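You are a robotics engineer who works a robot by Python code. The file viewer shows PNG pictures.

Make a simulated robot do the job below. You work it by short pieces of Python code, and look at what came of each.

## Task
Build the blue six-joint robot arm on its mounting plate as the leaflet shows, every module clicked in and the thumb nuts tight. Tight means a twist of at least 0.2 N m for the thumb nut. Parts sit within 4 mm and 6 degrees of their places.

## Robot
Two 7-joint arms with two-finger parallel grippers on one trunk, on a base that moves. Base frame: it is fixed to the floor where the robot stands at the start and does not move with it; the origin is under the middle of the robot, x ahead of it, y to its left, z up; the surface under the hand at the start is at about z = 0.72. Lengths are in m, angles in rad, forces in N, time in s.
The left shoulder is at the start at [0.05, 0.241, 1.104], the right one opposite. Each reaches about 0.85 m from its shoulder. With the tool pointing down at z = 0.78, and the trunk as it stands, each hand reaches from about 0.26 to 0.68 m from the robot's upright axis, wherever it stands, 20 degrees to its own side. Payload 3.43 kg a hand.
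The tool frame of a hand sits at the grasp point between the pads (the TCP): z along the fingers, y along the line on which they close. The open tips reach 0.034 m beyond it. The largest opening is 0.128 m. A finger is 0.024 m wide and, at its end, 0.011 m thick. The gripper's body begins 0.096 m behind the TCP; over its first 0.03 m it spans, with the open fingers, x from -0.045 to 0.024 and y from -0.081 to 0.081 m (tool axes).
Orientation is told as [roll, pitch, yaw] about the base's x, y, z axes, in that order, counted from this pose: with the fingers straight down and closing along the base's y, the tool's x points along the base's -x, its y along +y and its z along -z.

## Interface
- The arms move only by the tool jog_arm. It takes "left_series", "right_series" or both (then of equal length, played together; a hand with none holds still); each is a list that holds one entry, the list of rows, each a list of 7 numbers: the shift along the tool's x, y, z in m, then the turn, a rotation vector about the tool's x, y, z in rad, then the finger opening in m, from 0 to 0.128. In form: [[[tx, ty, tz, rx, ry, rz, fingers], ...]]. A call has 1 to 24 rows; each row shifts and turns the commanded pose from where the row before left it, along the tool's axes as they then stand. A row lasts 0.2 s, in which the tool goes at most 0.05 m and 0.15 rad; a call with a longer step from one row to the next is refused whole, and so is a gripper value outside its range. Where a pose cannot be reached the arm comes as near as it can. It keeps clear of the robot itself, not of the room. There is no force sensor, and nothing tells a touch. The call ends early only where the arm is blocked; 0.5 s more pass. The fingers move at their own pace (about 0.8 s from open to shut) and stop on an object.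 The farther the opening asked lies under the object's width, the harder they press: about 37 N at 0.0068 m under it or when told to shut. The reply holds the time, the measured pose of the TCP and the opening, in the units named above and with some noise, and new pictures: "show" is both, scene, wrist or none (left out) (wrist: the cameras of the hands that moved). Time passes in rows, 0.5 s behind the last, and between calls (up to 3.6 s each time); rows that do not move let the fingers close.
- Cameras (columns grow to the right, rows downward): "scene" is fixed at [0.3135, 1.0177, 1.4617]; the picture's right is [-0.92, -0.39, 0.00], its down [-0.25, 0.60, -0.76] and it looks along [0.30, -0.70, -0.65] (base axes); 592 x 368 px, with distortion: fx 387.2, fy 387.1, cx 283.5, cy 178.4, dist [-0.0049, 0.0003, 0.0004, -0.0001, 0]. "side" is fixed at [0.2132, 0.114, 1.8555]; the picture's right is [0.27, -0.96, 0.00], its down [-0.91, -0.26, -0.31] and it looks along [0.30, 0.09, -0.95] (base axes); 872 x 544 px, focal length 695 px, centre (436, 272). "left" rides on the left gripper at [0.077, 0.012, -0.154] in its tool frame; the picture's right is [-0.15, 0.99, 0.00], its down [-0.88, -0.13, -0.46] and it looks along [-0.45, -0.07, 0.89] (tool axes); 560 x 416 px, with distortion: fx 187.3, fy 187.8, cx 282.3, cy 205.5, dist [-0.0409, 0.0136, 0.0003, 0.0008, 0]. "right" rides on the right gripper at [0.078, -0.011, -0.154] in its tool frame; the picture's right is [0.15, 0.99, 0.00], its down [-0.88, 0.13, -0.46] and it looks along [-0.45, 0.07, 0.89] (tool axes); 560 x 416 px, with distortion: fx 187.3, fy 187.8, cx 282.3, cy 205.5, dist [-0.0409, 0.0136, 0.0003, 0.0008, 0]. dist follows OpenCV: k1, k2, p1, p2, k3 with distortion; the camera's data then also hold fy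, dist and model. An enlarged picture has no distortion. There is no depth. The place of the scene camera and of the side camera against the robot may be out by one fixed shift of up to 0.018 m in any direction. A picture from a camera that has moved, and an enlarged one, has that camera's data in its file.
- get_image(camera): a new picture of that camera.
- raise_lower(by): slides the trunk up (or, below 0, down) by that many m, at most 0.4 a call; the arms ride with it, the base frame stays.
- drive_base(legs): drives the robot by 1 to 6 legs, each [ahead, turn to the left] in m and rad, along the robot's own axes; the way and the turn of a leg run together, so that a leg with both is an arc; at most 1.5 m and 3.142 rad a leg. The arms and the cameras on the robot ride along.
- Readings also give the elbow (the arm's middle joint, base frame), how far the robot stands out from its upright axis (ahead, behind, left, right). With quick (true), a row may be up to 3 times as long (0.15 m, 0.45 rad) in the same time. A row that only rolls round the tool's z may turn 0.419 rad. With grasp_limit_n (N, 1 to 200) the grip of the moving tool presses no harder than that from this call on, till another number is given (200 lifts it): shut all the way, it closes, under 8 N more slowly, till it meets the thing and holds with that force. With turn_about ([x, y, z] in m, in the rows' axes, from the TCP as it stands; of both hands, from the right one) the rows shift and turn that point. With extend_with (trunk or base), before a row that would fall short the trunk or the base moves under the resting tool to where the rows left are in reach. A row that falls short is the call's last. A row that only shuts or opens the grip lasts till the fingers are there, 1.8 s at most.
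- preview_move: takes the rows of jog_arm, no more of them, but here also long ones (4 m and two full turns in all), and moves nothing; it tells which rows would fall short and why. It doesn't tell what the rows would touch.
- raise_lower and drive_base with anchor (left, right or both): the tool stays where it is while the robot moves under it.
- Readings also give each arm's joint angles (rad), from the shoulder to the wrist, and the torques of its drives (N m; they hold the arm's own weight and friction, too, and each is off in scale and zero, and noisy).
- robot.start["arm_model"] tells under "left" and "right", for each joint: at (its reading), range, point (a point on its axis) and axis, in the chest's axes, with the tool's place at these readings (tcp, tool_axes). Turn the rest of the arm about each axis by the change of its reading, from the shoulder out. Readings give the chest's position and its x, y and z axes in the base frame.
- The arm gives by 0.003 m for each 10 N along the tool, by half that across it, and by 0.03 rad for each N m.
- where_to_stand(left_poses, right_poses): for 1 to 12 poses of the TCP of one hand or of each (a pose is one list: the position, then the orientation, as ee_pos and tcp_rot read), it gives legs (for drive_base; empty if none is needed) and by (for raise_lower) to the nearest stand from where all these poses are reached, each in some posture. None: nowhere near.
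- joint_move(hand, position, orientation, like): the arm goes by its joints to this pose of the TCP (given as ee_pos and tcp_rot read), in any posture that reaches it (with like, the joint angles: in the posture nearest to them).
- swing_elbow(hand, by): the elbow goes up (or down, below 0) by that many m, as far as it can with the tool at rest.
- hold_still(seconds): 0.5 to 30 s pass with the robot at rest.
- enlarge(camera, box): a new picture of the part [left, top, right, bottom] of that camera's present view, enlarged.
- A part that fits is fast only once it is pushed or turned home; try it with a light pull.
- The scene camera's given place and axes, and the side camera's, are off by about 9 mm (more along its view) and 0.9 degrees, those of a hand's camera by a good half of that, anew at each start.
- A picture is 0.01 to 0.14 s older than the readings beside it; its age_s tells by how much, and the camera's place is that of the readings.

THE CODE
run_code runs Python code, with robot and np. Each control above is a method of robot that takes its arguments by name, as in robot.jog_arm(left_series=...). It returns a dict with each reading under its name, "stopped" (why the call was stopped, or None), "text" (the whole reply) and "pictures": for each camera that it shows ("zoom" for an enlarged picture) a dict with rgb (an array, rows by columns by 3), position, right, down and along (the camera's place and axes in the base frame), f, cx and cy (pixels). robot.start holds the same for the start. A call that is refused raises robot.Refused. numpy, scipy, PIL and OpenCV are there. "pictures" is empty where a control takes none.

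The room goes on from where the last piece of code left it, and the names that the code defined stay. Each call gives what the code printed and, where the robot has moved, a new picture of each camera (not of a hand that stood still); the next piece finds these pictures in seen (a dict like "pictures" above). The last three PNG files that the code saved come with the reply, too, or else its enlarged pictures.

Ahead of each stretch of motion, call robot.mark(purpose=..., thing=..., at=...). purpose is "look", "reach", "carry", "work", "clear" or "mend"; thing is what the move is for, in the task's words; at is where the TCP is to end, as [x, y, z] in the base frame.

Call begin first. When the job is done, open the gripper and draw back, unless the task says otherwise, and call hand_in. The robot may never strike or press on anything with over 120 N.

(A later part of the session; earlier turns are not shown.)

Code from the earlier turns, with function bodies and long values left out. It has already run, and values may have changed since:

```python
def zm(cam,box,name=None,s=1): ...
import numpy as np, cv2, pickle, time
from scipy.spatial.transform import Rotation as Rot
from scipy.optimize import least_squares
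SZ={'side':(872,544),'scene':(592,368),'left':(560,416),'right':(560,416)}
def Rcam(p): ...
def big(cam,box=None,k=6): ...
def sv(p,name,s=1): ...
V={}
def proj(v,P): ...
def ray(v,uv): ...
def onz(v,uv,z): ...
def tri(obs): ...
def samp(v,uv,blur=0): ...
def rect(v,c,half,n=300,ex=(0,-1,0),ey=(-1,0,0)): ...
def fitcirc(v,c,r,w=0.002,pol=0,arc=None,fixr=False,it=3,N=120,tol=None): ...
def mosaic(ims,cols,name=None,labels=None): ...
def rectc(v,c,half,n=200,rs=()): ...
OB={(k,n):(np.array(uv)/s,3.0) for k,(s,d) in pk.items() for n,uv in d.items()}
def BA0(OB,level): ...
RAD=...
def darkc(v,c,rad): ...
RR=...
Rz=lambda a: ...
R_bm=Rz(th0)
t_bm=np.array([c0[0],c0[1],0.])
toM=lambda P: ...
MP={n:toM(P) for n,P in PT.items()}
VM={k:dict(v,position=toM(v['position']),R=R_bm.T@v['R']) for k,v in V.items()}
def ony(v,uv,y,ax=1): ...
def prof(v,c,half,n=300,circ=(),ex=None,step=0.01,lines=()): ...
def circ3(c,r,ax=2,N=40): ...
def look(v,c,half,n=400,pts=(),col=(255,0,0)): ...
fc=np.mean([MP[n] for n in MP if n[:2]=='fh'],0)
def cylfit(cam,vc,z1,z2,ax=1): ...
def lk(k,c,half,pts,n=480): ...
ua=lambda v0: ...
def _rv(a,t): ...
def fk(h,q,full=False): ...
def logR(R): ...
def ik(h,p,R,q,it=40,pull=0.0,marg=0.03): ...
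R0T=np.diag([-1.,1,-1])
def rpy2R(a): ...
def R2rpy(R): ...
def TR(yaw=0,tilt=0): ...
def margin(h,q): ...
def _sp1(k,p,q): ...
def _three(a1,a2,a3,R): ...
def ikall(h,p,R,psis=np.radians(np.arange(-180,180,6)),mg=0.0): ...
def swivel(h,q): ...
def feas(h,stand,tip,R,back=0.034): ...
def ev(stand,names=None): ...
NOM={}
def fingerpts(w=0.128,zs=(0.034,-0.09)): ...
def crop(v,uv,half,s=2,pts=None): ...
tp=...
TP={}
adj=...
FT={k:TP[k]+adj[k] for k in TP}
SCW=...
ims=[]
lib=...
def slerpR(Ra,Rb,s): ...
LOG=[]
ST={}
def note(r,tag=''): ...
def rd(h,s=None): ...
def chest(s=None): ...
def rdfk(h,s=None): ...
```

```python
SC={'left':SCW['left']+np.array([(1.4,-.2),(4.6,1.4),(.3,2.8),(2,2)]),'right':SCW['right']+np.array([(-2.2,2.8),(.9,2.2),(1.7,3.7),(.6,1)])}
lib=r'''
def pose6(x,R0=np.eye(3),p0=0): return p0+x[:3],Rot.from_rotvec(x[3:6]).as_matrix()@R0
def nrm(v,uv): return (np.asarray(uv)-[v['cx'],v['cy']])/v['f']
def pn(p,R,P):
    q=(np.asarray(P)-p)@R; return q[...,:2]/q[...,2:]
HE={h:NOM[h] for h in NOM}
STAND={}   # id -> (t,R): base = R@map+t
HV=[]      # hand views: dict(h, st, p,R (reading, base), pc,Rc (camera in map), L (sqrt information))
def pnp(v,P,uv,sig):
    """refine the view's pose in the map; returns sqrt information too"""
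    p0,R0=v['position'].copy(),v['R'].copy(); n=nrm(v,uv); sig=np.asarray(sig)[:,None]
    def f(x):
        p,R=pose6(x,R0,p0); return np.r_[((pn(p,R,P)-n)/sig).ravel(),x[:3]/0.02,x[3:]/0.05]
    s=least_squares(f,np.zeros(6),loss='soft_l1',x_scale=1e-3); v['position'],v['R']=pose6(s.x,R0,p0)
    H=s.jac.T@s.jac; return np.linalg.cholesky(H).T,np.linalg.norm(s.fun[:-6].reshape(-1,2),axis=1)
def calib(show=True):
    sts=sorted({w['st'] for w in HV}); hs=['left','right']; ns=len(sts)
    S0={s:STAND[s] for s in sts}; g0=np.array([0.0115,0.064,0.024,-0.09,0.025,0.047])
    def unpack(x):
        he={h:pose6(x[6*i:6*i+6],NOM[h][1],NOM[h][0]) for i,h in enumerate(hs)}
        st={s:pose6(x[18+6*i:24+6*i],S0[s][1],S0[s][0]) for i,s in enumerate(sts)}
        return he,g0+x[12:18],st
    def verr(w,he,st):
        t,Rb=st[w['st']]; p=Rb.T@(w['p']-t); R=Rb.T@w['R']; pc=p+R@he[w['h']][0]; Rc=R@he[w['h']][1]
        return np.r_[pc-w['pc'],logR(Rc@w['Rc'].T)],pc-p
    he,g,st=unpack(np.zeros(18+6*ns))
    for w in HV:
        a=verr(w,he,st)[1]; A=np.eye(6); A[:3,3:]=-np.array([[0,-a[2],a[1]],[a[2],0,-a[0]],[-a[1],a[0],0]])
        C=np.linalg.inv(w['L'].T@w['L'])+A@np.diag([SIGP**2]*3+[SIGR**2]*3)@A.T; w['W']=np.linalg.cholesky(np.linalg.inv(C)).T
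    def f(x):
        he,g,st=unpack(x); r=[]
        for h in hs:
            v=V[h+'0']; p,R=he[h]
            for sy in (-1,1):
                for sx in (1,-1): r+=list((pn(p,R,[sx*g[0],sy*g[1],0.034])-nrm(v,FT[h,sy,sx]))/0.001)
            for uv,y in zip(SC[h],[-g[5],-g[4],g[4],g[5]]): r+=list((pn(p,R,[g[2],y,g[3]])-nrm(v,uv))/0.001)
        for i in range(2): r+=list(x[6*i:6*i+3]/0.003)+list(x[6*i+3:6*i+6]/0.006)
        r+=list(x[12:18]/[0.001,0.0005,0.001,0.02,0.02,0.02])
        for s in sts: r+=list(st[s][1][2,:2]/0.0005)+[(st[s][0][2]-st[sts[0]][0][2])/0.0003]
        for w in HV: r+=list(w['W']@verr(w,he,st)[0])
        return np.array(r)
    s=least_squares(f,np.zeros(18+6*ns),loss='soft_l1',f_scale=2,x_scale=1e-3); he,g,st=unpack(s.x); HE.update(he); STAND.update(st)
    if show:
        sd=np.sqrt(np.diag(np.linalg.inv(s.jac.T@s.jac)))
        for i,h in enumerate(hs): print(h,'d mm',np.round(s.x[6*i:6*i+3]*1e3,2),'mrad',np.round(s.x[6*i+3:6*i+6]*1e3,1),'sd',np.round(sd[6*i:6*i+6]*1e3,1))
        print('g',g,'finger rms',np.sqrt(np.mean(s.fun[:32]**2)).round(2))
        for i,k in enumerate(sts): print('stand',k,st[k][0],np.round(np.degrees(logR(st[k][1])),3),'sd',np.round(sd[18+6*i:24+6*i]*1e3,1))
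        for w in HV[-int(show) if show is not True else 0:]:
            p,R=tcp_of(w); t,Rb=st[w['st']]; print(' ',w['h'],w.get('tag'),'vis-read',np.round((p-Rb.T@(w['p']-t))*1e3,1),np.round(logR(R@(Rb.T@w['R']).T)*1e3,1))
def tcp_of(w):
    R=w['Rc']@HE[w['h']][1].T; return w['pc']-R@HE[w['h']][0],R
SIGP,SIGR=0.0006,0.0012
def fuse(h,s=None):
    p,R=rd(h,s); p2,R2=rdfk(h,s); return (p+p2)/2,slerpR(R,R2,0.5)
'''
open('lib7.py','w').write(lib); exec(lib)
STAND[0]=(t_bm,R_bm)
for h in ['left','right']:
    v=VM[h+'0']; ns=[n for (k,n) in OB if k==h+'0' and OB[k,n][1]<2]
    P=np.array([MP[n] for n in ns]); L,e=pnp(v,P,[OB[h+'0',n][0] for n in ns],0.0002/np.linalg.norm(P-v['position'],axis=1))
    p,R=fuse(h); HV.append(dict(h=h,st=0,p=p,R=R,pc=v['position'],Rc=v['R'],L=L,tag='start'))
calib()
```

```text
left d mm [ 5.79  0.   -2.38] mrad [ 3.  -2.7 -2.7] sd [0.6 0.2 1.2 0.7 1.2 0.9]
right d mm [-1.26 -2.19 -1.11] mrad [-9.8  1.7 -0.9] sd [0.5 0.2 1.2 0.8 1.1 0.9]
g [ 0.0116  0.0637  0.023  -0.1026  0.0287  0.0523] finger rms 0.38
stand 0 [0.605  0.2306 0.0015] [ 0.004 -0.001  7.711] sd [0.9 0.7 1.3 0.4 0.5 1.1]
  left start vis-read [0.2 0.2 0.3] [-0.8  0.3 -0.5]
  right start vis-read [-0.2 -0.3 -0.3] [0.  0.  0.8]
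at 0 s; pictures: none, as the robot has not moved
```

```python
t,Rb=STAND[0]; goal=Rb@np.array([-0.38,0.03,0])+t; gh=logR(Rb)[2]+np.radians(-20)
def sim(legs,x=0,y=0,th=0):
    for L,a in legs:
        c=L*np.sinc(a/2/np.pi); x+=c*np.cos(th+a/2); y+=c*np.sin(th+a/2); th+=a
    return np.array([x,y,th])
mk=lambda x:[[0.04,x[0]],[x[1],0.0],[0.04,x[2]]]
x=least_squares(lambda x:sim(mk(x))-[goal[0],goal[1],gh],[0.8,0.2,-1]).x; legs=[[float(a),float(b)] for a,b in mk(x)]; print(goal,gh,legs)
robot.mark(purpose='reach',thing='base flange',at=[0.54,-0.11,0.77])
r=note(robot.raise_lower(by=0.096),'raise'); print(r['text'])
r=note(robot.drive_base(legs=legs),'drive'); print(r['text'])
```

```text
[0.2244 0.2093 0.0015] -0.21447772889657407 [[0.04, 0.8677699409000731], [0.23698865510200817, 0.0], [0.04, -1.0822476697966472]]
time: 1.8
left_ee_pos: [0.3724, 0.2364, 1.0723]
left_tcp_rot: [0.001, -0.001, 0.002]
left_grip_width: 0.1279
left_joint angles: [1.674, 0.99, -1.306, 2.093, -1.34, 1.843, -1.998]
left_joint torques: [7.7, -1.11, 4.06, -0.27, -0.11, 0.0, 0.09]
left_elbow: [0.2355, 0.4916, 1.2215]
right_ee_pos: [0.432, -0.088, 1.1085]
right_tcp_rot: [-0.001, 0.002, -0.001]
right_grip_width: 0.128
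right_joint angles: [1.688, 0.426, -1.25, 1.679, -1.417, 1.923, -1.843]
right_joint torques: [12.12, -0.96, 6.24, -0.99, 0.21, 0.21, -0.25]
right_elbow: [0.3381, -0.3526, 1.2375]
trunk travel left (down, up): [-0.371, 0.03]
robot x, y, heading: [-0.0015, 0.0039, 0.0]
stands out: [0.477, 0.28, 0.555, 0.418]
chest position: [0.0013, 0.0006, 1.1988]
chest axes: [[1.0, 0.0, -0.0003], [0.0, 1.0, -0.0001], [0.0003, 0.0001, 1.0]]
time: 8.7
left_ee_pos: [0.641, 0.3597, 1.0726]
left_tcp_rot: [0.001, 0.001, -0.217]
left_grip_width: 0.1279
left_joint angles: [1.674, 0.99, -1.304, 2.094, -1.339, 1.845, -1.997]
left_joint torques: [6.94, -0.54, 4.04, 0.09, -0.17, -0.24, 0.07]
left_elbow: [0.5623, 0.6357, 1.2238]
right_ee_pos: [0.6312, 0.0318, 1.1083]
right_tcp_rot: [-0.001, 0.0, -0.219]
right_grip_width: 0.128
right_joint angles: [1.688, 0.426, -1.25, 1.679, -1.417, 1.923, -1.843]
right_joint torques: [12.56, -1.12, 6.29, -0.87, 0.05, 0.16, -0.21]
right_elbow: [0.4811, -0.2091, 1.2368]
trunk travel left (down, up): [-0.37, 0.031]
robot x, y, heading: [0.2289, 0.211, -0.218]
stands out: [0.477, 0.28, 0.555, 0.417]
chest position: [0.2273, 0.2098, 1.1989]
chest axes: [[0.9762, -0.2167, 0.0], [0.2167, 0.9762, -0.0002], [0.0, 0.0002, 1.0]]
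at 9 s; pictures: scene, right, left, side
```

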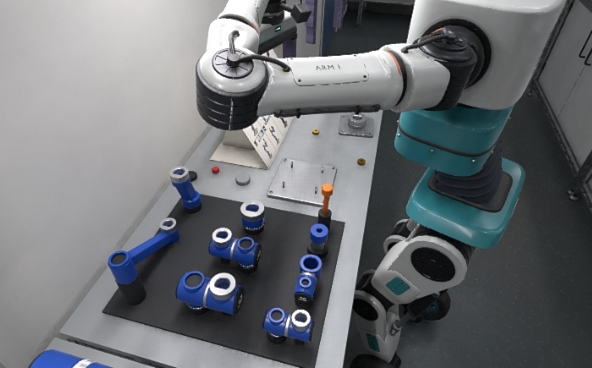

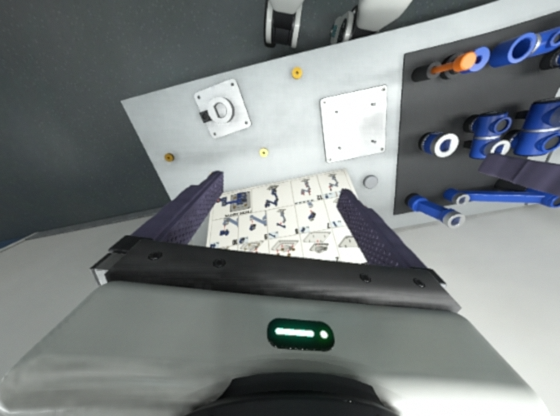

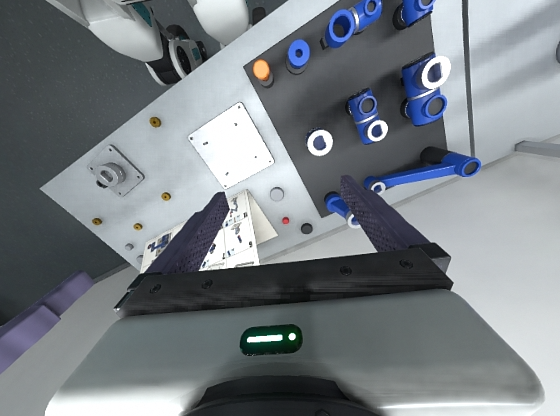

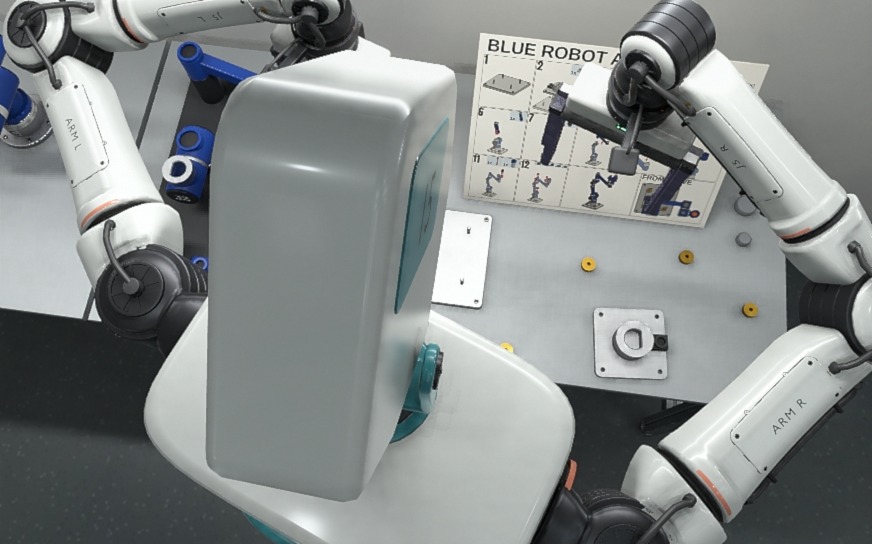

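```python
lib=r'''
CUR=[1]
RAW={c:robot.start['pictures'][c] for c in SZ}
def m2b(p,R=None):
    t,Rb=STAND[CUR[0]]; return (Rb@np.asarray(p,float)+t) if R is None else (Rb@np.asarray(p,float)+t,Rb@R)
def b2m(p,R=None):
    t,Rb=STAND[CUR[0]]; return Rb.T@(np.asarray(p,float)-t) if R is None else (Rb.T@(np.asarray(p,float)-t),Rb.T@R)
class Shot:
    def __init__(s,cam):
        s.cam=cam; s.T=[]
        if cam in('left','right'):
            s.read=fuse(cam); p,R=b2m(*s.read); s.position=p+R@HE[cam][0]; s.R=R@HE[cam][1]
        else: s.position=VM[cam+'0']['position']; s.R=VM[cam+'0']['R']
    def raw(s,P):
        q=(np.asarray(P,float)-s.position)@s.R; k=RAW[s.cam]; x,y=q[:2]/q[2]; d=k.get('dist',np.zeros(5)); r2=x*x+y*y
        a=1+d[0]*r2+d[1]*r2*r2 if r2<4 else 1
        return np.array([k['cx']+k['f']*x*a,k['cy']+k['f']*y*a]),q[2]
    def v(s,t): return dict(t,position=s.position,R=s.R)
    def view(s,P,rad):
        W,H=SZ[s.cam]; P=np.asarray(P,float); pts=P+rad*np.r_[np.eye(3),-np.eye(3)]
        uv=np.array([s.raw(p)[0] for p in pts]); lo,hi=uv.min(0),uv.max(0); k=min(6,W/(hi[0]-lo[0]+8)*0.9,H/(hi[1]-lo[1]+8)*0.9); k=max(k,1.01)
        for t in s.T:
            q=proj(s.v(t),pts)
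            if t['f']>0.7*k*RAW[s.cam]['f'] and (q>2).all() and (q<[W-2,H-2]).all(): return s.v(t)
        w,h=W/k,H/k; c=(lo+hi)/2; x=min(max(c[0]-w/2,0),W-w); y=min(max(c[1]-h/2,0),H-h)
        z=robot.enlarge(camera=s.cam,box=[float(x),float(y),float(x+w),float(y+h)])['pictures']['zoom']
        t=dict(rgb=z['rgb'],f=z['f'],cx=z['cx'],cy=z['cy']); s.T.append(t); return s.v(t)
    def sees(s,P):
        uv,z=s.raw(P); W,H=SZ[s.cam]
        if z<0.03 or not(10<uv[0]<W-10 and 10<uv[1]<H-10): return False
        if s.cam in HE:
            q=HE[s.cam][1]@(s.R.T@(np.asarray(P)-s.position)); c=HE[s.cam][0]
            if q[2]>0 and c[0]+q[0]/q[2]*(-0.096-c[2])<0.026: return False
        return True
    def circ(s,c,r,w=0.002,**k):
        return fitcirc(s.view(c,r+w+0.002),c,r,w,**k)
    def tcp(s):
        R=s.R@HE[s.cam][1].T; return s.position-R@HE[s.cam][0],R
    def look(s,c,half,n=400,pts=()): return look(s.view(c,half),c,half,n,pts)
    def rect(s,c,half,n=300,rs=()): return rectc(s.view(c,half),c,half,n,rs)
    def prof(s,c,half,n=300,**k): return prof(s.view(c,half),c,half,n,**k)
def locate(h,names=None,tag='',pic=None,add=True,nmax=14,w0=0.003):
    s=Shot(h); ns=[n for n in (names or FEAT) if s.sees(FEAT[n][0]) and (s.position[2]-FEAT[n][0][2])/np.linalg.norm(s.position-FEAT[n][0])>0.42]
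    ns=sorted(ns,key=lambda n:np.linalg.norm(FEAT[n][0]-s.position))[:nmax]
    for rep in range(3):
        P=[];N=[];sg=[];used=[];ims=[];lb=[]
        for n in ns:
            c0,r0,pol=FEAT[n]; v=s.view(c0,r0+0.005); c=c0
            if rep==0 and pol==1: c=darkc(v,c0,0.003)
            c,r,q,e=fitcirc(v,c,r0,w=min([w0,0.0015,0.001][rep],r0*0.55),pol=pol,fixr=rep==0)
            ok=q>(0.6 if rep==0 else 0.68) and abs(r-r0)<0.0004+0.01*r0
            if ok: P.append(c0); N.append(nrm(v,proj(v,c))); sg.append(0.00015/np.linalg.norm(c0-s.position)+0.0002); used.append(n)
            if pic and rep==2: ims.append(rectc(v,c,max(r0*1.4,0.008),110,[r])); lb.append('%s %.2f%s'%(n,q,'' if ok else ' X'))
        if len(P)<3: print('too few',used); break
        vv=dict(position=s.position,R=s.R,f=1,cx=0,cy=0); L,e=pnp(vv,np.array(P),np.array(N),np.array(sg))
        if rep==0:   # keep the first round near the reading
            ok=e<4
            if ok.sum()>=4 and (~ok).any(): vv=dict(position=s.position,R=s.R,f=1,cx=0,cy=0); L,_=pnp(vv,np.array(P)[ok],np.array(N)[ok],np.array(sg)[ok])
        s.position,s.R=vv['position'],vv['R']
    if pic and ims: mosaic(ims,7,pic,lb)
    if len(P)>=3:
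        w=dict(h=h,st=CUR[0],p=s.read[0],R=s.read[1],pc=s.position,Rc=s.R,L=L,tag=tag,joints=ST[h+'_joint angles']); s.w=w
        if add: HV.append(w)
        sd=np.sqrt(np.diag(np.linalg.inv(L.T@L))); p,R=s.tcp(); p0,R0=b2m(*s.read)
        print(h,'n',len(P),'res',' '.join('%s:%.1f'%x for x in zip(used,e)),'| sd',np.round(sd*1e3,1)); print('   tcp',p,'vis-read mm',np.round((p-p0)*1e3,1),'mrad',np.round(logR(R@R0.T)*1e3,1))
    return s
'''
open('lib8.py','w').write(lib); exec(lib)
FEAT={}
for n in RAD:
    if n[0]=='s':
        o=[];rs=[]
        for k in ['side0','left0','right0','scene0']:
            if (k,n) in OB:
                c,r,q,e=fitcirc(VM[k],darkc(VM[k],MP[n],0.003),0.0023,w=0.001,pol=1); o.append((VM[k],proj(VM[k],c))); rs.append(round(r*1e3,2))
        print(n,tri(o),rs)
        FEAT[n]=(np.array([np.sign(MP[n][0])*.074+.0004,np.sign(MP[n][1])*.074+.0001,0.7298]),0.0023,1)
    else: FEAT[n]=(MP[n],float(np.median(RR[n]))/1e3,1 if n[:2]=='fh' else 0)
STAND[1]=STAND[0]
sl=locate('left',tag='drive',pic='a.png',nmax=20); sr=locate('right',tag='drive',pic='b.png',nmax=20)
```

```text
s_fl [0.0743 0.074  0.7291] [np.float64(2.21), np.float64(2.17), np.float64(2.19)]
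s_fr [ 0.0743 -0.0741  0.7291] [np.float64(2.21), np.float64(2.02), np.float64(2.17)]
s_nr [-0.0737 -0.074   0.729 ] [np.float64(2.26), np.float64(2.27), np.float64(2.16)]
s_nl [-0.0737  0.0741  0.7289] [np.float64(2.24), np.float64(2.09)]
left n 19 res tool:0.2 J1:0.2 J3s:0.3 J3r:0.8 J5h:0.8 J2r:0.7 s_nl:0.2 s_fl:1.1 J2s:0.1 FAr:0.6 s_nr:1.3 FAs:0.1 s_fr:1.3 n1:0.3 n2:0.4 fh_fl:0.2 fh_nl:0.4 fh_fr:0.4 fh_nr:0.5 | sd [0.4 0.3 0.1 0.4 0.9 0.2]
   tcp [0.0537 0.1241 1.0707] vis-read mm [ 0.6  0.9 -0.6] mrad [-1.3 -0.7 -0.1]
right n 17 res n1:0.6 s_nr:0.3 fh_fl:0.4 n2:0.5 fh_nl:0.4 s_fr:1.1 fh_fr:0.4 fh_nr:0.4 s_nl:1.0 s_fl:2.1 tool:1.0 J1:0.5 n4:0.8 UAr:0.4 J5h:0.5 J3s:0.5 FAr:0.3 | sd [0.4 0.3 0.2 0.5 0.6 0.2]
   tcp [-0.001  -0.2001  1.1077] vis-read mm [0.2 0.7 0.2] mrad [-0.7  1.3  1.6]
at 9 s; pictures: a.png, b.png
```

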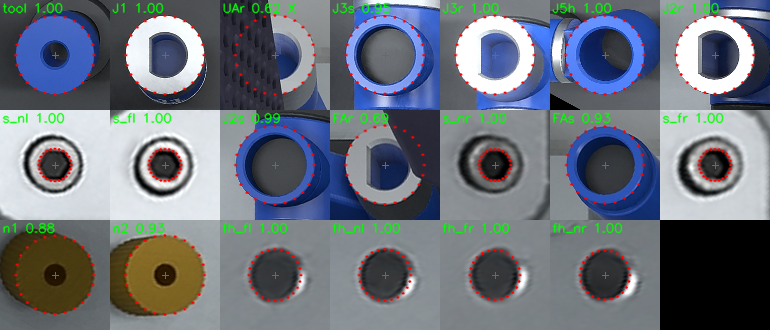

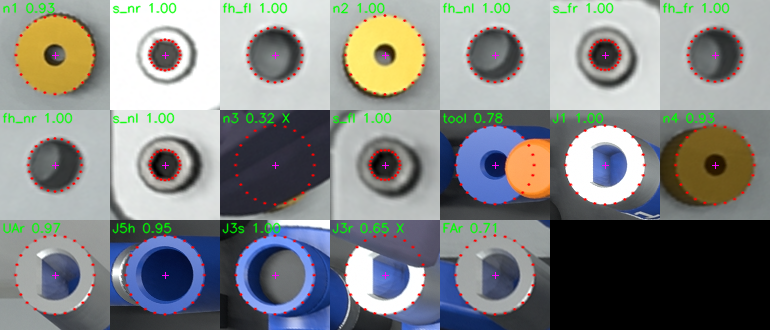

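```python
for w in HV: w['st']=0
CUR[0]=0; STAND.pop(1)
for n in FEAT:
    if n[0]=='s': FEAT[n]=(np.array([np.sign(MP[n][0])*.074+.0003,np.sign(MP[n][1])*.074,0.729]),0.0022,1)
calib()
lib=r'''
CMD={}; GRIP={}
def cur(h): return b2m(*CMD[h])
def tipp(tip,R,x=0.0): return np.array(tip,float)-0.034*R[:,2]-x*R[:,0]
def densify(P,Rs,G,blend):
    n=len(P); out=[]
    def at(i,s): return P[i]+(P[i+1]-P[i])*s,slerpR(Rs[i],Rs[i+1],s),G[i]+(G[i+1]-G[i])*s
    Ls=[max(np.linalg.norm(P[i+1]-P[i]),1e-9) for i in range(n-1)]
    b=[0]+[blend[i-1] if np.ndim(blend) else blend for i in range(1,n-1)]+[0]
    for i in range(n-1):
        s0=min(b[i]/Ls[i],0.5); s1=1-min(b[i+1]/Ls[i],0.5)
        for s in np.linspace(s0,s1,25): out.append(at(i,s))
        if i<n-2 and b[i+1]>0:
            s2=min(b[i+1]/Ls[i+1],0.5)
            for u in np.linspace(0,1,25)[1:-1]:
                A=at(i,s1+(1-s1)*u); B=at(i+1,s2*u); out.append((A[0]+(B[0]-A[0])*u,slerpR(A[1],B[1],u),A[2]+(B[2]-A[2])*u))
    return out
def plan(h,wps,v=0.045,w=0.135,blend=0.04,n=None,vend=0.35,roll=0.39,start=None):
    """wps: (p,R[,opening]) in the map. returns the poses of the rows (base frame)"""
    p0,R0,g0=start or (*CMD[h],GRIP[h]); P=[p0];Rs=[R0];G=[g0]
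    for q in wps:
        p,R=m2b(q[0],q[1]); P.append(p);Rs.append(R);G.append(q[2] if len(q)>2 else G[-1])
    D=densify(P,Rs,G,blend)
    ds=np.array([max(np.linalg.norm(b[0]-a[0])/v,np.linalg.norm(logR(a[1].T@b[1]))/w,1e-7) for a,b in zip(D[:-1],D[1:])]); S=np.r_[0,np.cumsum(ds)]
    def prof_(N):
        k=np.arange(N); return np.minimum(1,np.minimum(0.5+0.35*k,vend+0.3*(N-1-k)))
    N=n or 1
    while prof_(N).sum()<S[-1]-1e-6: N+=1
    u=np.cumsum(prof_(N)); u=u/u[-1]*S[-1]; out=[]
    for s in u:
        i=min(np.searchsorted(S,s,side='right')-1,len(ds)-1); f=min((s-S[i])/ds[i],1); a,b=D[i],D[i+1]
        out.append((a[0]+(b[0]-a[0])*f,slerpR(a[1],b[1],f),a[2]+(b[2]-a[2])*f))
    return out
def torows(h,poses,start=None):
    p,R=start or CMD[h]; rows=[]
    for q,Q,g in poses:
        rows.append([*map(float,R.T@(q-p)),*map(float,logR(R.T@Q)),float(np.clip(g,0,0.128))]); p,R=q,Q
    return rows
def status(h):
    p,R=b2m(*fuse(h)); pc,Rc=cur(h); q=np.array(ST[h+'_joint angles'])
    print('%s t=%.1f tcp %s err mm %s mrad %s grip %.4f q %s sw %.0f chest %.3f'%(h,ST['time'],p,np.round((p-pc)*1e3,1),np.round(logR(R@Rc.T)*1e3,1),ST[h+'_grip_width'],np.round(q,2),np.degrees(swivel(h,q)),ST['chest position'][2]))
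def prev(**pl):
    for h,poses in pl.items():
        ps=poses if len(poses)<=24 else [poses[int(i)] for i in np.linspace(0,len(poses)-1,24)]
        print(h,len(poses),'rows:',robot.preview_move(**{h+'_series':[torows(h,ps)]})['text'])
def run(tag='',quiet=False,kw={},**pl):
    N=max(len(p) for p in pl.values()); pl={h:list(p)+[p[-1]]*(N-len(p)) for h,p in pl.items()}
    nc=-(-N//24); cuts=[int(round(N*i/nc)) for i in range(nc+1)]
    for a,b in zip(cuts[:-1],cuts[1:]):
        r=robot.jog_arm(**{h+'_series':[torows(h,p[a:b])] for h,p in pl.items()},**kw); note(r,tag)
        for h,p in pl.items(): CMD[h]=p[b-1][:2]; GRIP[h]=p[b-1][2]
        if r.get('stopped'):
            print(r['text'])
            for h in pl: CMD[h]=fuse(h)
            raise RuntimeError('stopped')
    if not quiet:
        for h in pl: status(h)
    return r
def hold(h,g,n=1): return [(*CMD[h],g)]*n
def mark(purpose,thing,p): robot.mark(purpose=purpose,thing=thing,at=[round(float(x),4) for x in m2b(p)])
def checkq(h,poses,sw=None):
    """joint angles along a path with the elbow's swing kept as near to sw as the limits allow"""
    c,Rc=chest(); q=np.array(ST[h+'_joint angles']); sw0=swivel(h,q) if sw is None else np.radians(sw); out=[]
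    for p,R,g in poses:
        o=[x for x in ikall(h,Rc.T@(p-c),Rc.T@R,sw0+np.radians(np.arange(-60,61,5)),0.05) if np.abs(x[1]-q).max()<1.5]
        if not o: print('  no ik at',b2m(p)); continue
        x=min(o,key=lambda x:abs(x[0]-sw0)); q=x[1]; out.append(np.r_[q,np.degrees(x[0]),b2m(c+Rc@x[2])])
    return np.array(out)
'''
open('lib9.py','w').write(lib); exec(lib)
CMD['left']=m2b(*sl.tcp()); CMD['right']=m2b(*sr.tcp()); GRIP.update(left=0.128,right=0.128)
for h in CMD:
    p,R=fuse(h); CMD[h]=((CMD[h][0]+p)/2,slerpR(CMD[h][1],R,0.5)); status(h)
ss=Shot('side'); c,r,q,e=ss.circ([*fc[:2],0.754],0.0295); print(c,r,q)
cb,rb,q,e=ss.circ([fc[0]+0.004,fc[1]-0.042,0.75],0.010,0.003); print(cb,rb,q)
o=[(ss.view(cb,0.012),proj(ss.view(cb,0.012),cb))]
for k in ['right0','left0']:
    c2,r2,q,e=fitcirc(VM[k],cb,0.010,0.003); print(c2,r2,q); o.append((VM[k],proj(VM[k],c2)))
print(tri(o[:2]),tri(o))
o=[(ss.view(c,0.032),proj(ss.view(c,0.032),c))]
for k in ['right0','left0','scene0']:
    c2,r2,q,e=fitcirc(VM[k],c,0.0295,0.002); o.append((VM[k],proj(VM[k],c2)))
print(tri(o))
c,r,q,e=ss.circ(MP['n4'],0.012); print(c,MP['n4'])
mosaic([ss.rect([*fc[:2],0.75],0.065,500),sr.look([*fc[:2],0.74],0.07,500)],2,'a.png')
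dfl=MP['fh_fl']+MP['fh_fr']-MP['fh_nl']-MP['fh_nr']; dfl2=MP['fh_fl']-MP['fh_fr']+MP['fh_nl']-MP['fh_nr']; fyaw=np.degrees((np.arctan2(dfl[1],dfl[0])+np.arctan2(-dfl2[0],dfl2[1]))/2); print(fyaw)
Rf=TR(fyaw-90)
pr=plan('right',[(tipp([*fc[:2],0.80],Rf)+[0,0,0.06],Rf,0.085),(tipp([*fc[:2],0.785],Rf),Rf)])
Rw=TR(-70,15)
pl=plan('left',[(tipp([0.10,0.27,0.99],Rw),Rw,0.06)],n=len(pr))
prev(right=pr,left=pl); print(checkq('right',pr)[[0,-1]]); print(checkq('left',pl)[[0,-1]])
```

```text
left d mm [ 5.95  0.08 -2.63] mrad [ 3.2 -3.1 -2.4] sd [0.6 0.2 1.2 0.6 1.  0.8]
right d mm [-1.16 -2.26 -1.4 ] mrad [-9.8  1.9 -1.1] sd [0.5 0.2 1.2 0.7 1.  0.8]
g [ 0.0116  0.0638  0.0229 -0.1027  0.0288  0.0525] finger rms 0.41
stand 0 [0.6049 0.2304 0.0019] [ 0.016 -0.007  7.688] sd [0.8 0.6 1.2 0.4 0.5 0.8]
  left start vis-read [ 0.1 -0.1  0.4] [-0.3  0.5 -0.6]
  right start vis-read [-0.4 -0.5 -0.2] [ 0.2 -0.3  0.2]
  left drive vis-read [ 0.5  0.4 -0.4] [-0.8 -0.5 -0.2]
  right drive vis-read [-0.   0.3  0.3] [-0.6  1.1  0.9]
left t=8.7 tcp [0.0533 0.1236 1.0709] err mm [-0.2 -0.2  0.2] mrad [0.4 0.3 0.1] grip 0.1279 q [ 1.67  0.99 -1.3   2.09 -1.34  1.84 -2.  ] sw 82 chest 1.199
right t=8.7 tcp [-0.0008 -0.2003  1.1071] err mm [ 0.  -0.1 -0.2] mrad [ 0.3 -0.5 -0.5] grip 0.1280 q [ 1.69  0.43 -1.25  1.68 -1.42  1.92 -1.84] sw 80 chest 1.199
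[-0.1094 -0.3321  0.754 ] 0.029635972913210858 0.9083333333333333
[-0.1065 -0.3753  0.75  ] 0.01069595867104428 0.7666666666666667
[-0.1077 -0.3759  0.75  ] 0.010665744585854703 0.825
[-0.1082 -0.3703  0.75  ] 0.010635363663610557 0.6833333333333333
[-0.1047 -0.3772  0.7433] [-0.105 -0.377  0.744]
[-0.1094 -0.332   0.754 ]
[-0.0273 -0.5261  0.7273] [-0.0273 -0.5263  0.7273]
5.466465527592078
right 12 rows: every row is in reach
left 12 rows: left hand would fall short: row 8, 9, 10, 11, 12 (row 8: joint 7 at its end (1 is at the shoulder); short by 0.006 m and 0.035 rad; another posture of the arm reaches the last pose; with extend_with the robot looks for a place from which the rows are in reach)
[[ 1.6642  0.4613 -1.2586  1.7223 -1.4279  1.9065 -1.7795 79.8577 -0.1882 -0.4248  1.23  ]
 [ 0.8784  0.9833 -1.2325  2.0302 -2.0117  1.5069 -1.0227 79.8577 -0.3593 -0.4969  1.0827]]
  no ik at [0.0846 0.234  1.0365]
  no ik at [0.0888 0.249  1.0319]
  no ik at [0.0928 0.2633 1.0275]
  no ik at [0.0955 0.273  1.0245]
  no ik at [0.097  0.2783 1.0228]
[[ 1.6703  1.0261 -1.3065  2.1095 -1.3494  1.8313 -2.0631 81.965   0.0064  0.4182  1.2196]
 [ 1.5698  1.4403 -1.2881  2.1803 -1.4165  1.6369 -2.9176 81.965  -0.0856  0.505   1.2023]]
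at 9 s; pictures: scene, side, a.png
```

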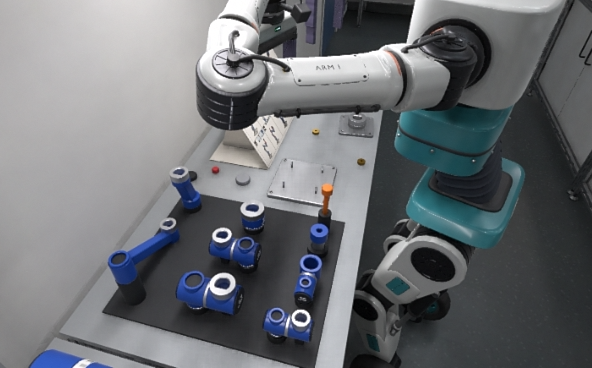

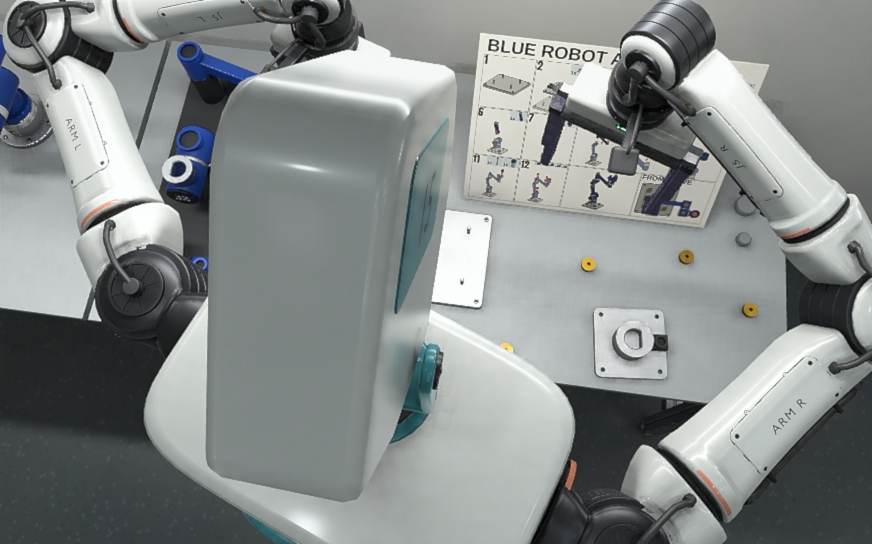

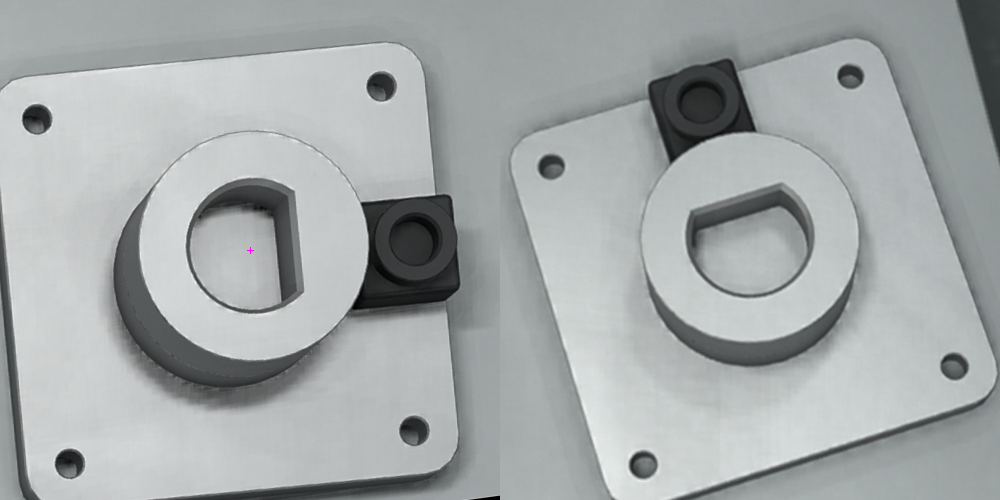

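```python
def qat(h,tip,R,sws=(60,80,100),zc=None):
    c,Rc=chest(); c=c.copy()
    if zc: c[2]=zc
    p,RR=m2b(tipp(tip,R),R)
    for sw in sws:
        o=[x for x in ikall(h,Rc.T@(p-c),Rc.T@RR,[np.radians(sw)],-0.3) if x[1][5]>0]
        print('   sw',sw,[(np.round(x[1],2),np.round(b2m(c+Rc@x[2]),2)) for x in o][:1])
for y in [-84.5,-130]: print('pick',y); qat('right',[*fc[:2],0.73],TR(y),(80,))
for y in [90,45]: print('place',y); qat('right',[0,0,0.74],TR(y))
print('wait'); qat('left',[0.17,0.21,0.95],TR(115,-30)); print('btn'); qat('left',[0.258,0.0225,0.72],TR(115,-30)); qat('left',[0.0,0.045,0.76],TR(90,-20))
```

```text
pick -84.5
   sw 80 [(array([ 0.77,  0.94, -1.26,  1.93, -2.12,  1.41, -1.06]), array([-0.36, -0.49,  1.06]))]
pick -130
   sw 80 [(array([ 0.77,  0.94, -1.26,  1.93, -2.12,  1.41, -0.26]), array([-0.36, -0.49,  1.06]))]
place 90
   sw 60 [(array([ 0.95, -0.09, -1.47,  1.35, -2.21,  1.58,  2.63]), array([-0.16, -0.25,  1.02]))]
   sw 80 [(array([ 1.16, -0.1 , -1.73,  1.35, -1.95,  1.38,  2.74]), array([-0.13, -0.26,  1.07]))]
   sw 100 [(array([ 1.37, -0.16, -1.97,  1.35, -1.69,  1.17,  2.79]), array([-0.11, -0.25,  1.13]))]
place 45
   sw 60 [(array([ 0.95, -0.09, -1.47,  1.35, -2.21,  1.58, -2.87]), array([-0.16, -0.25,  1.02]))]
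   sw 80 [(array([ 1.16, -0.1 , -1.73,  1.35, -1.95,  1.38, -2.76]), array([-0.13, -0.26,  1.07]))]
   sw 100 [(array([ 1.37, -0.16, -1.97,  1.35, -1.69,  1.17, -2.7 ]), array([-0.11, -0.25,  1.13]))]
wait
   sw 60 [(array([ 0.13,  1.12,  0.15,  1.97, -1.68,  1.51, -0.42]), array([-0.12,  0.49,  1.07]))]
   sw 80 [(array([ 0.04,  1.41,  0.03,  1.97, -1.49,  1.22, -0.42]), array([-0.12,  0.52,  1.15]))]
   sw 100 [(array([-0.12,  1.69, -0.  ,  1.97, -1.27,  0.93, -0.48]), array([-0.12,  0.52,  1.23]))]
btn
   sw 60 [(array([ 0.67,  0.62, -0.83,  1.25, -2.04,  0.98, -0.46]), array([-0.03,  0.34,  1.  ]))]
   sw 80 [(array([ 0.89,  0.72, -1.25,  1.25, -1.81,  0.78, -0.37]), array([0.  , 0.35, 1.05]))]
   sw 100 [(array([ 1.16,  0.74, -1.71,  1.25, -1.56,  0.58, -0.33]), array([0.03, 0.34, 1.1 ]))]
   sw 60 [(array([ 0.29,  0.84, -0.77,  2.16, -2.24,  1.35, -0.29]), array([-0.1 ,  0.42,  0.99]))]
   sw 80 [(array([ 0.72,  1.  , -1.29,  2.16, -2.15,  1.1 , -0.1 ]), array([-0.04,  0.43,  1.06]))]
   sw 100 [(array([ 1.28,  0.99, -1.93,  2.16, -2.11,  0.83,  0.1 ]), array([0.  , 0.41, 1.14]))]
at 9 s; pictures: none, as the robot has not moved
```

```python
fc=np.array([-0.1094,-0.3320,0.724]); Rf=TR(fyaw-60)
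Rw=TR(115,-25)
pl=plan('left',[(tipp([0.23,0.21,1.05],Rw),Rw,0.042)],w=0.145)
pr=plan('right',[(tipp([*fc[:2],0.85],Rf),Rf,0.085),(tipp([*fc[:2],0.775],Rf),Rf)])
prev(right=pr,left=pl); print(checkq('left',pl)[::4])
mark('reach','base flange',tipp([*fc[:2],0.73],Rf))
run('hover flange',right=pr,left=pl)
sr=locate('right',tag='hoverfl',pic='a.png'); sl=locate('left',tag='wait',pic='b.png',nmax=18); calib(2)
```

```text
right 10 rows: every row is in reach
left 19 rows: every row is in reach
[[ 1.6771  1.0065 -1.3125  2.0752 -1.3343  1.8345 -1.9633 81.965   0.0097  0.4132  1.2212]
 [ 1.7104  1.1136 -1.3764  1.9367 -1.2923  1.7503 -1.6817 81.965  -0.0105  0.4398  1.2221]
 [ 1.7419  1.2014 -1.437   1.8136 -1.2613  1.6536 -1.3527 81.965  -0.0291  0.4598  1.2216]
 [ 1.7671  1.2676 -1.4857  1.7203 -1.2576  1.549  -0.9766 81.965  -0.0441  0.4739  1.2202]
 [ 1.7834  1.3076 -1.5179  1.6542 -1.2953  1.4485 -0.5509 81.965  -0.0536  0.4818  1.2189]]
right t=13.2 tcp [-0.1101 -0.3321  0.8094] err mm [-0.7 -0.1  0.4] mrad [ 0.1 -1.  -0.4] grip 0.0847 q [ 1.23  1.   -1.69  2.02 -1.92  1.29 -1.47] sw 94 chest 1.200
left t=13.2 tcp [0.224  0.2228 1.0799] err mm [ 0.1 -0.3 -0.9] mrad [-2.   0.7  1.5] grip 0.0470 q [ 1.56  1.31 -1.25  1.65 -1.37  1.48 -0.42] sw 78 chest 1.200
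right n 6 res fh_nl:0.2 fh_fl:0.3 fh_fr:0.1 n2:0.2 s_nr:0.5 s_fr:0.4 | sd [0.3 0.4 0.3 1.5 1.1 0.6]
   tcp [-0.1099 -0.3323  0.809 ] vis-read mm [ 0.1 -0.1 -0.4] mrad [ 0.9 -1.4 -0.4]
left n 12 res UAr:0.3 J1:0.6 FAr:0.3 s_fl:0.6 s_fr:0.3 s_nl:0.3 s_nr:0.5 n1:0.8 n2:0.1 fh_fl:0.6 fh_nl:0.5 fh_fr:0.9 | sd [0.5 0.3 0.5 0.6 1.  0.3]
   tcp [0.2248 0.2221 1.0804] vis-read mm [ 0.7 -0.7  0.5] mrad [-0.5  0.3  0.9]
left d mm [ 6.19  0.09 -3.23] mrad [ 3.2 -2.8 -2.8] sd [0.5 0.2 1.  0.6 0.8 0.7]
right d mm [-0.94 -2.33 -1.98] mrad [-10.    2.   -1.3] sd [0.4 0.2 1.  0.6 0.8 0.7]
g [ 0.0116  0.064   0.0229 -0.1031  0.0289  0.0527] finger rms 0.39
stand 0 [0.6044 0.2305 0.0024] [0.015 0.    7.705] sd [0.6 0.5 1.1 0.4 0.4 0.7]
  right hoverfl vis-read [-0.  -0.1 -0.4] [ 0.7 -1.2 -0.2]
  left wait vis-read [ 0.4 -0.4  0.4] [-0.2  0.3  0.9]
at 13 s; pictures: scene, right, left, side, a.png, b.png
```

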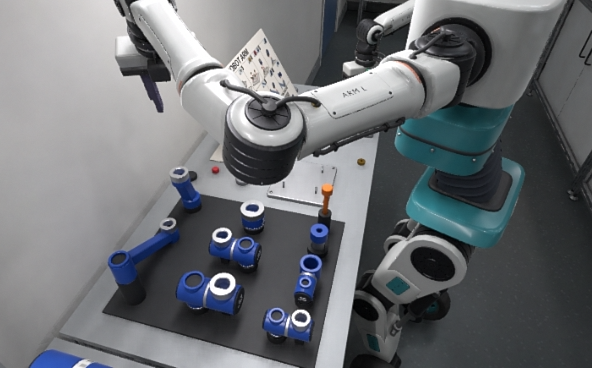

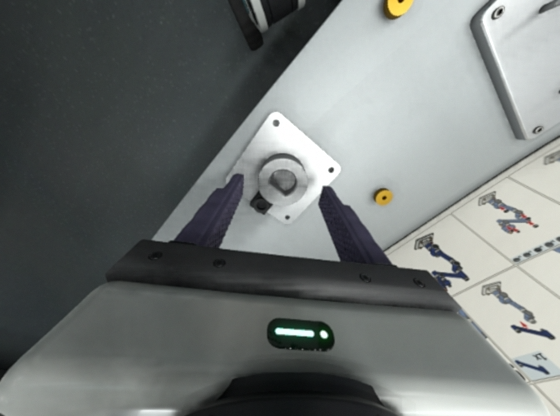

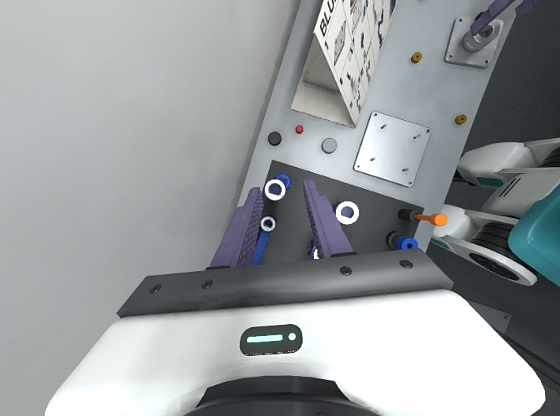

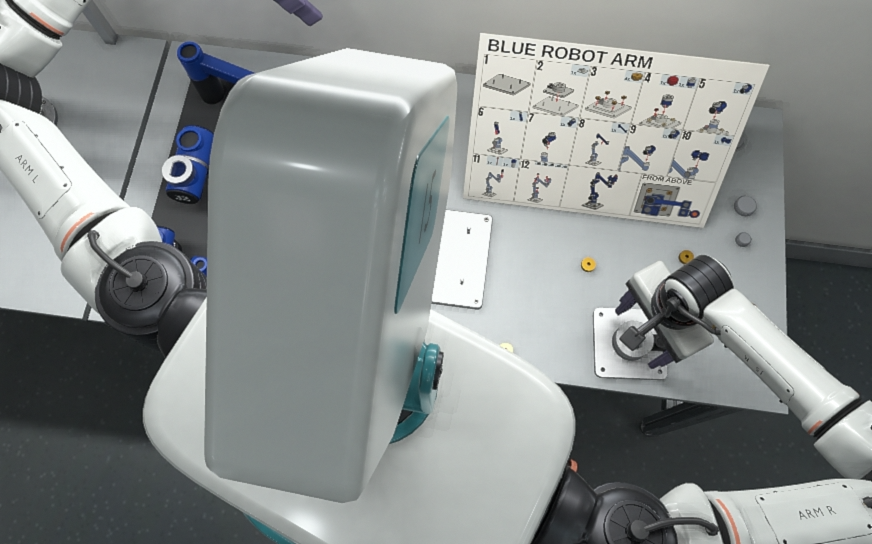

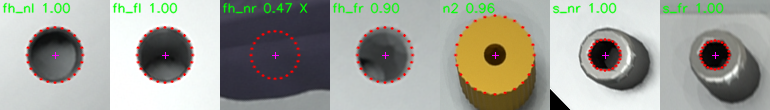

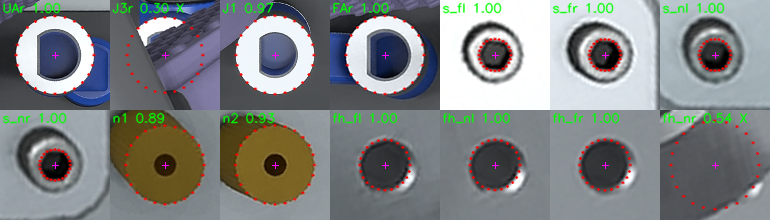

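```python
lib=r'''
_plan=plan
def plan(h,wps,**k):
    out=_plan(h,wps,**k); g=(k.get('start') or (0,0,GRIP[h]))[2]; tg=[w[2] for w in wps if len(w)>2]; res=[]
    for p,R,x in out:
        near=[t for t in tg if abs(t-x)<0.006 and abs(t-g)>1e-9 and (t-x)*(x-g)>=-1e-12]
        if near and abs(x-g)>1e-9: g=near[0]
        elif abs(x-g)>=0.006 and not any(abs(t-x)<0.0035 and t!=x for t in tg): g=x
        res.append((p,R,g))
    return res
'''
open('lib10.py','w').write(lib); exec(lib)
pr=plan('right',[(tipp([*fc[:2],0.730],Rf),Rf)],v=0.025)
run('down flange',right=pr+[(*pr[-1][:2],0.048)])
FEAT['boss']=(np.array([*fc[:2],0.754]),0.0296,0)
sr=locate('right',tag='gripfl',pic='a.png')
```

```text
right t=15.0 tcp [-0.1094 -0.3318  0.7637] err mm [-0.   0.2 -0.3] mrad [ 1.   1.1 -0.7] grip 0.0594 q [ 1.15  0.96 -1.72  1.93 -2.    1.2  -1.47] sw 96 chest 1.200
too few ['fh_fr', 'n2']
at 15 s; pictures: scene, right, left, side, 200_zoom.png, 201_zoom.png, 202_zoom.png
```

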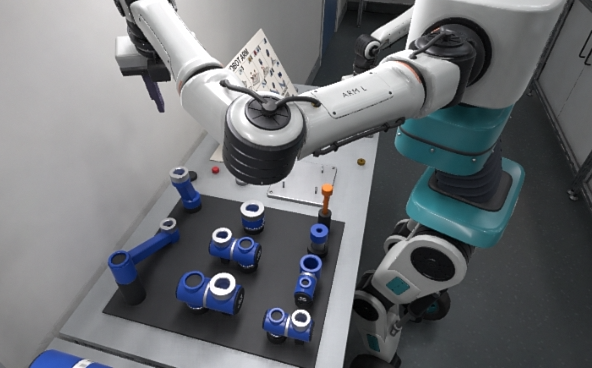

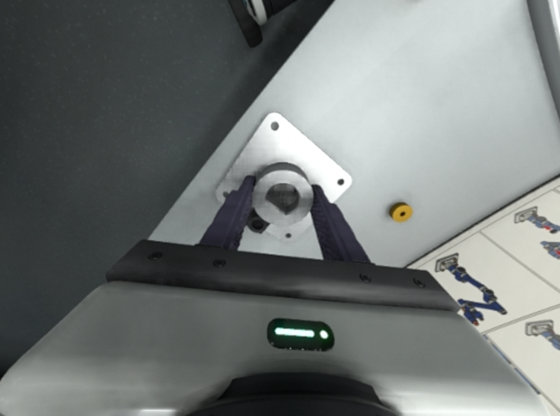

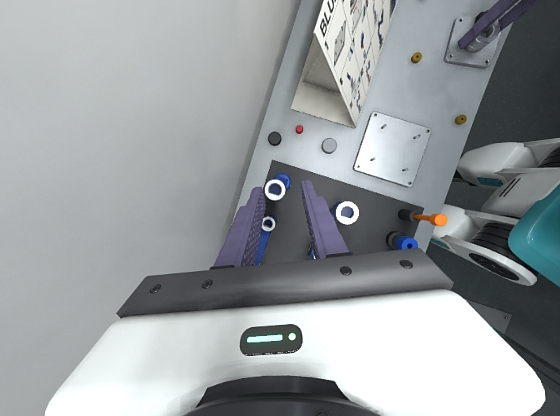

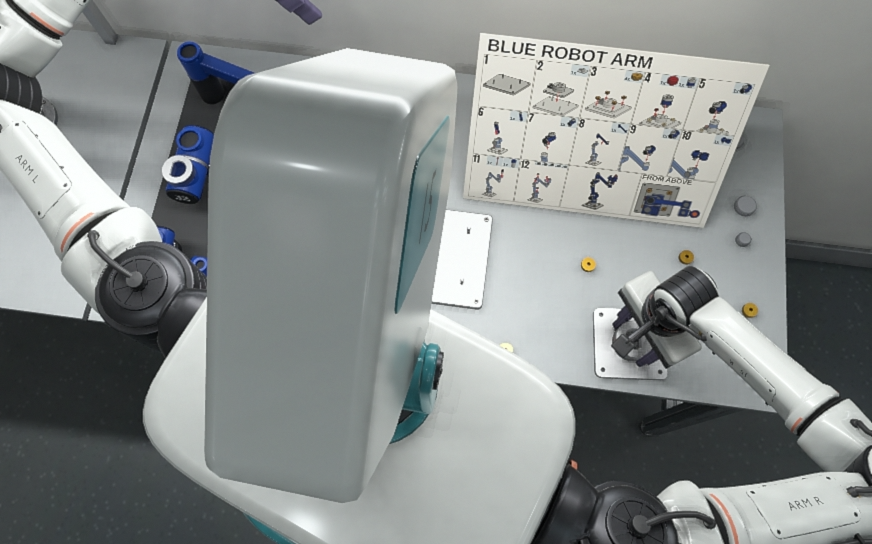

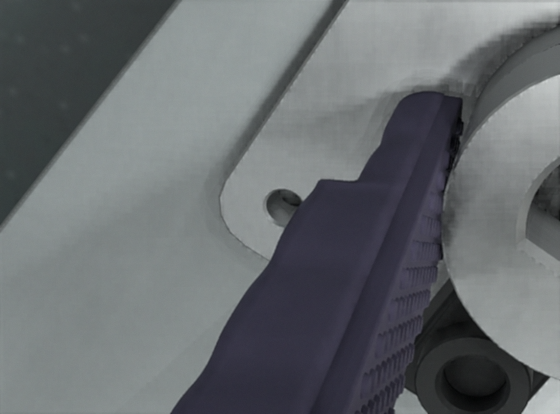

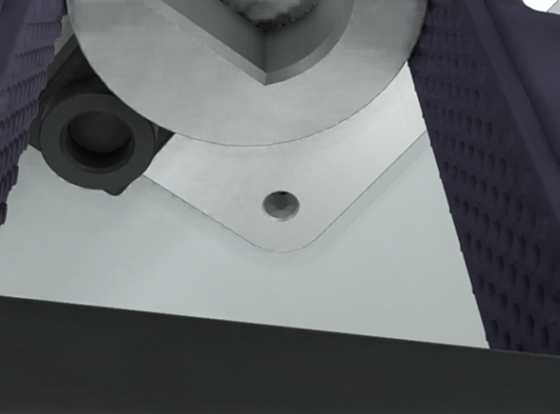

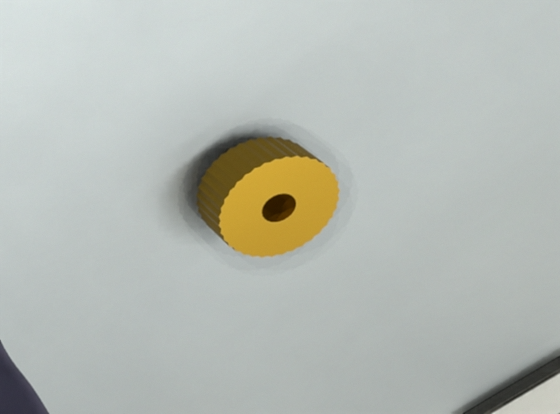

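```python
src=open('lib8.py').read().replace("if rep==0 and pol==1:","if rep==0 and n[:2]=='s_' and w0>0.003:").replace("CUR=[1]","CUR=[0]"); open('lib8.py','w').write(src); exec(src)
def tiny(): sv(np.zeros((8,8,3),np.uint8),'z.png')
ss_=lambda x:np.clip(x,0,1)**2*(3-2*np.clip(x,0,1))
p0,R0=cur('right'); PC=np.array([0.0003,0.0,0])
p1=np.array([PC[0],PC[1],p0[2]+0.045]); dyaw=-(180+fyaw); poses=[]
for k in range(1,25):
    s=ss_((k-2)/21); p=p0+(p1-p0)*s; p[2]=p0[2]+0.06*ss_(k/5)-0.015*ss_((k-16)/8)
    a=np.radians(dyaw)*np.interp(k,[0,1,2,23,24],[0,0,0.5/22,21.5/22,1])
    poses.append((*m2b(p,Rz(a)@R0),0.048))
prev(right=poses)
for n in list(FEAT):
    if n[:2]=='fh' or n=='boss': FEAT.pop(n)
mark('carry','base flange',p1-[0,0,0.035])
run('carry flange',right=poses)
sr=locate('right',tag='overstuds',pic='a.png'); sl=locate('left',tag='wait2',nmax=10); calib(2)
```

```text
right 24 rows: every row is in reach
right t=20.3 tcp [-0.0006  0.0001  0.8091] err mm [-0.9  0.1  0.1] mrad [-2.9 -3.6 -3.5] grip 0.0594 q [ 0.95 -0.1  -1.38  1.43 -2.23  1.7   2.11] sw 56 chest 1.198
too few ['n1']
left n 7 res UAr:0.4 J1:0.9 FAr:0.2 s_fl:0.2 s_fr:0.2 s_nl:0.3 n2:0.1 | sd [1.  0.5 0.7 0.9 2.  0.4]
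   tcp [0.2253 0.222  1.0796] vis-read mm [ 1.  -0.6 -0.2] mrad [0.1 1.1 0. ]
left d mm [ 6.35  0.1  -3.56] mrad [ 3.2 -2.9 -2.9] sd [0.4 0.1 1.  0.5 0.7 0.7]
right d mm [-0.8  -2.36 -2.3 ] mrad [-10.    2.   -1.4] sd [0.4 0.2 1.  0.6 0.8 0.7]
g [ 0.0116  0.0641  0.023  -0.1033  0.029   0.0528] finger rms 0.4
stand 0 [0.6042 0.2306 0.0028] [ 0.015 -0.001  7.717] sd [0.5 0.5 1.  0.4 0.4 0.6]
  left wait vis-read [ 0.1 -0.2  0.4] [-0.2  0.3  0.9]
  left wait2 vis-read [ 0.8 -0.4 -0.2] [0.1 1.  0.1]
at 20 s; pictures: scene, right, side, 216_zoom.png, 217_zoom.png, 218_zoom.png
```

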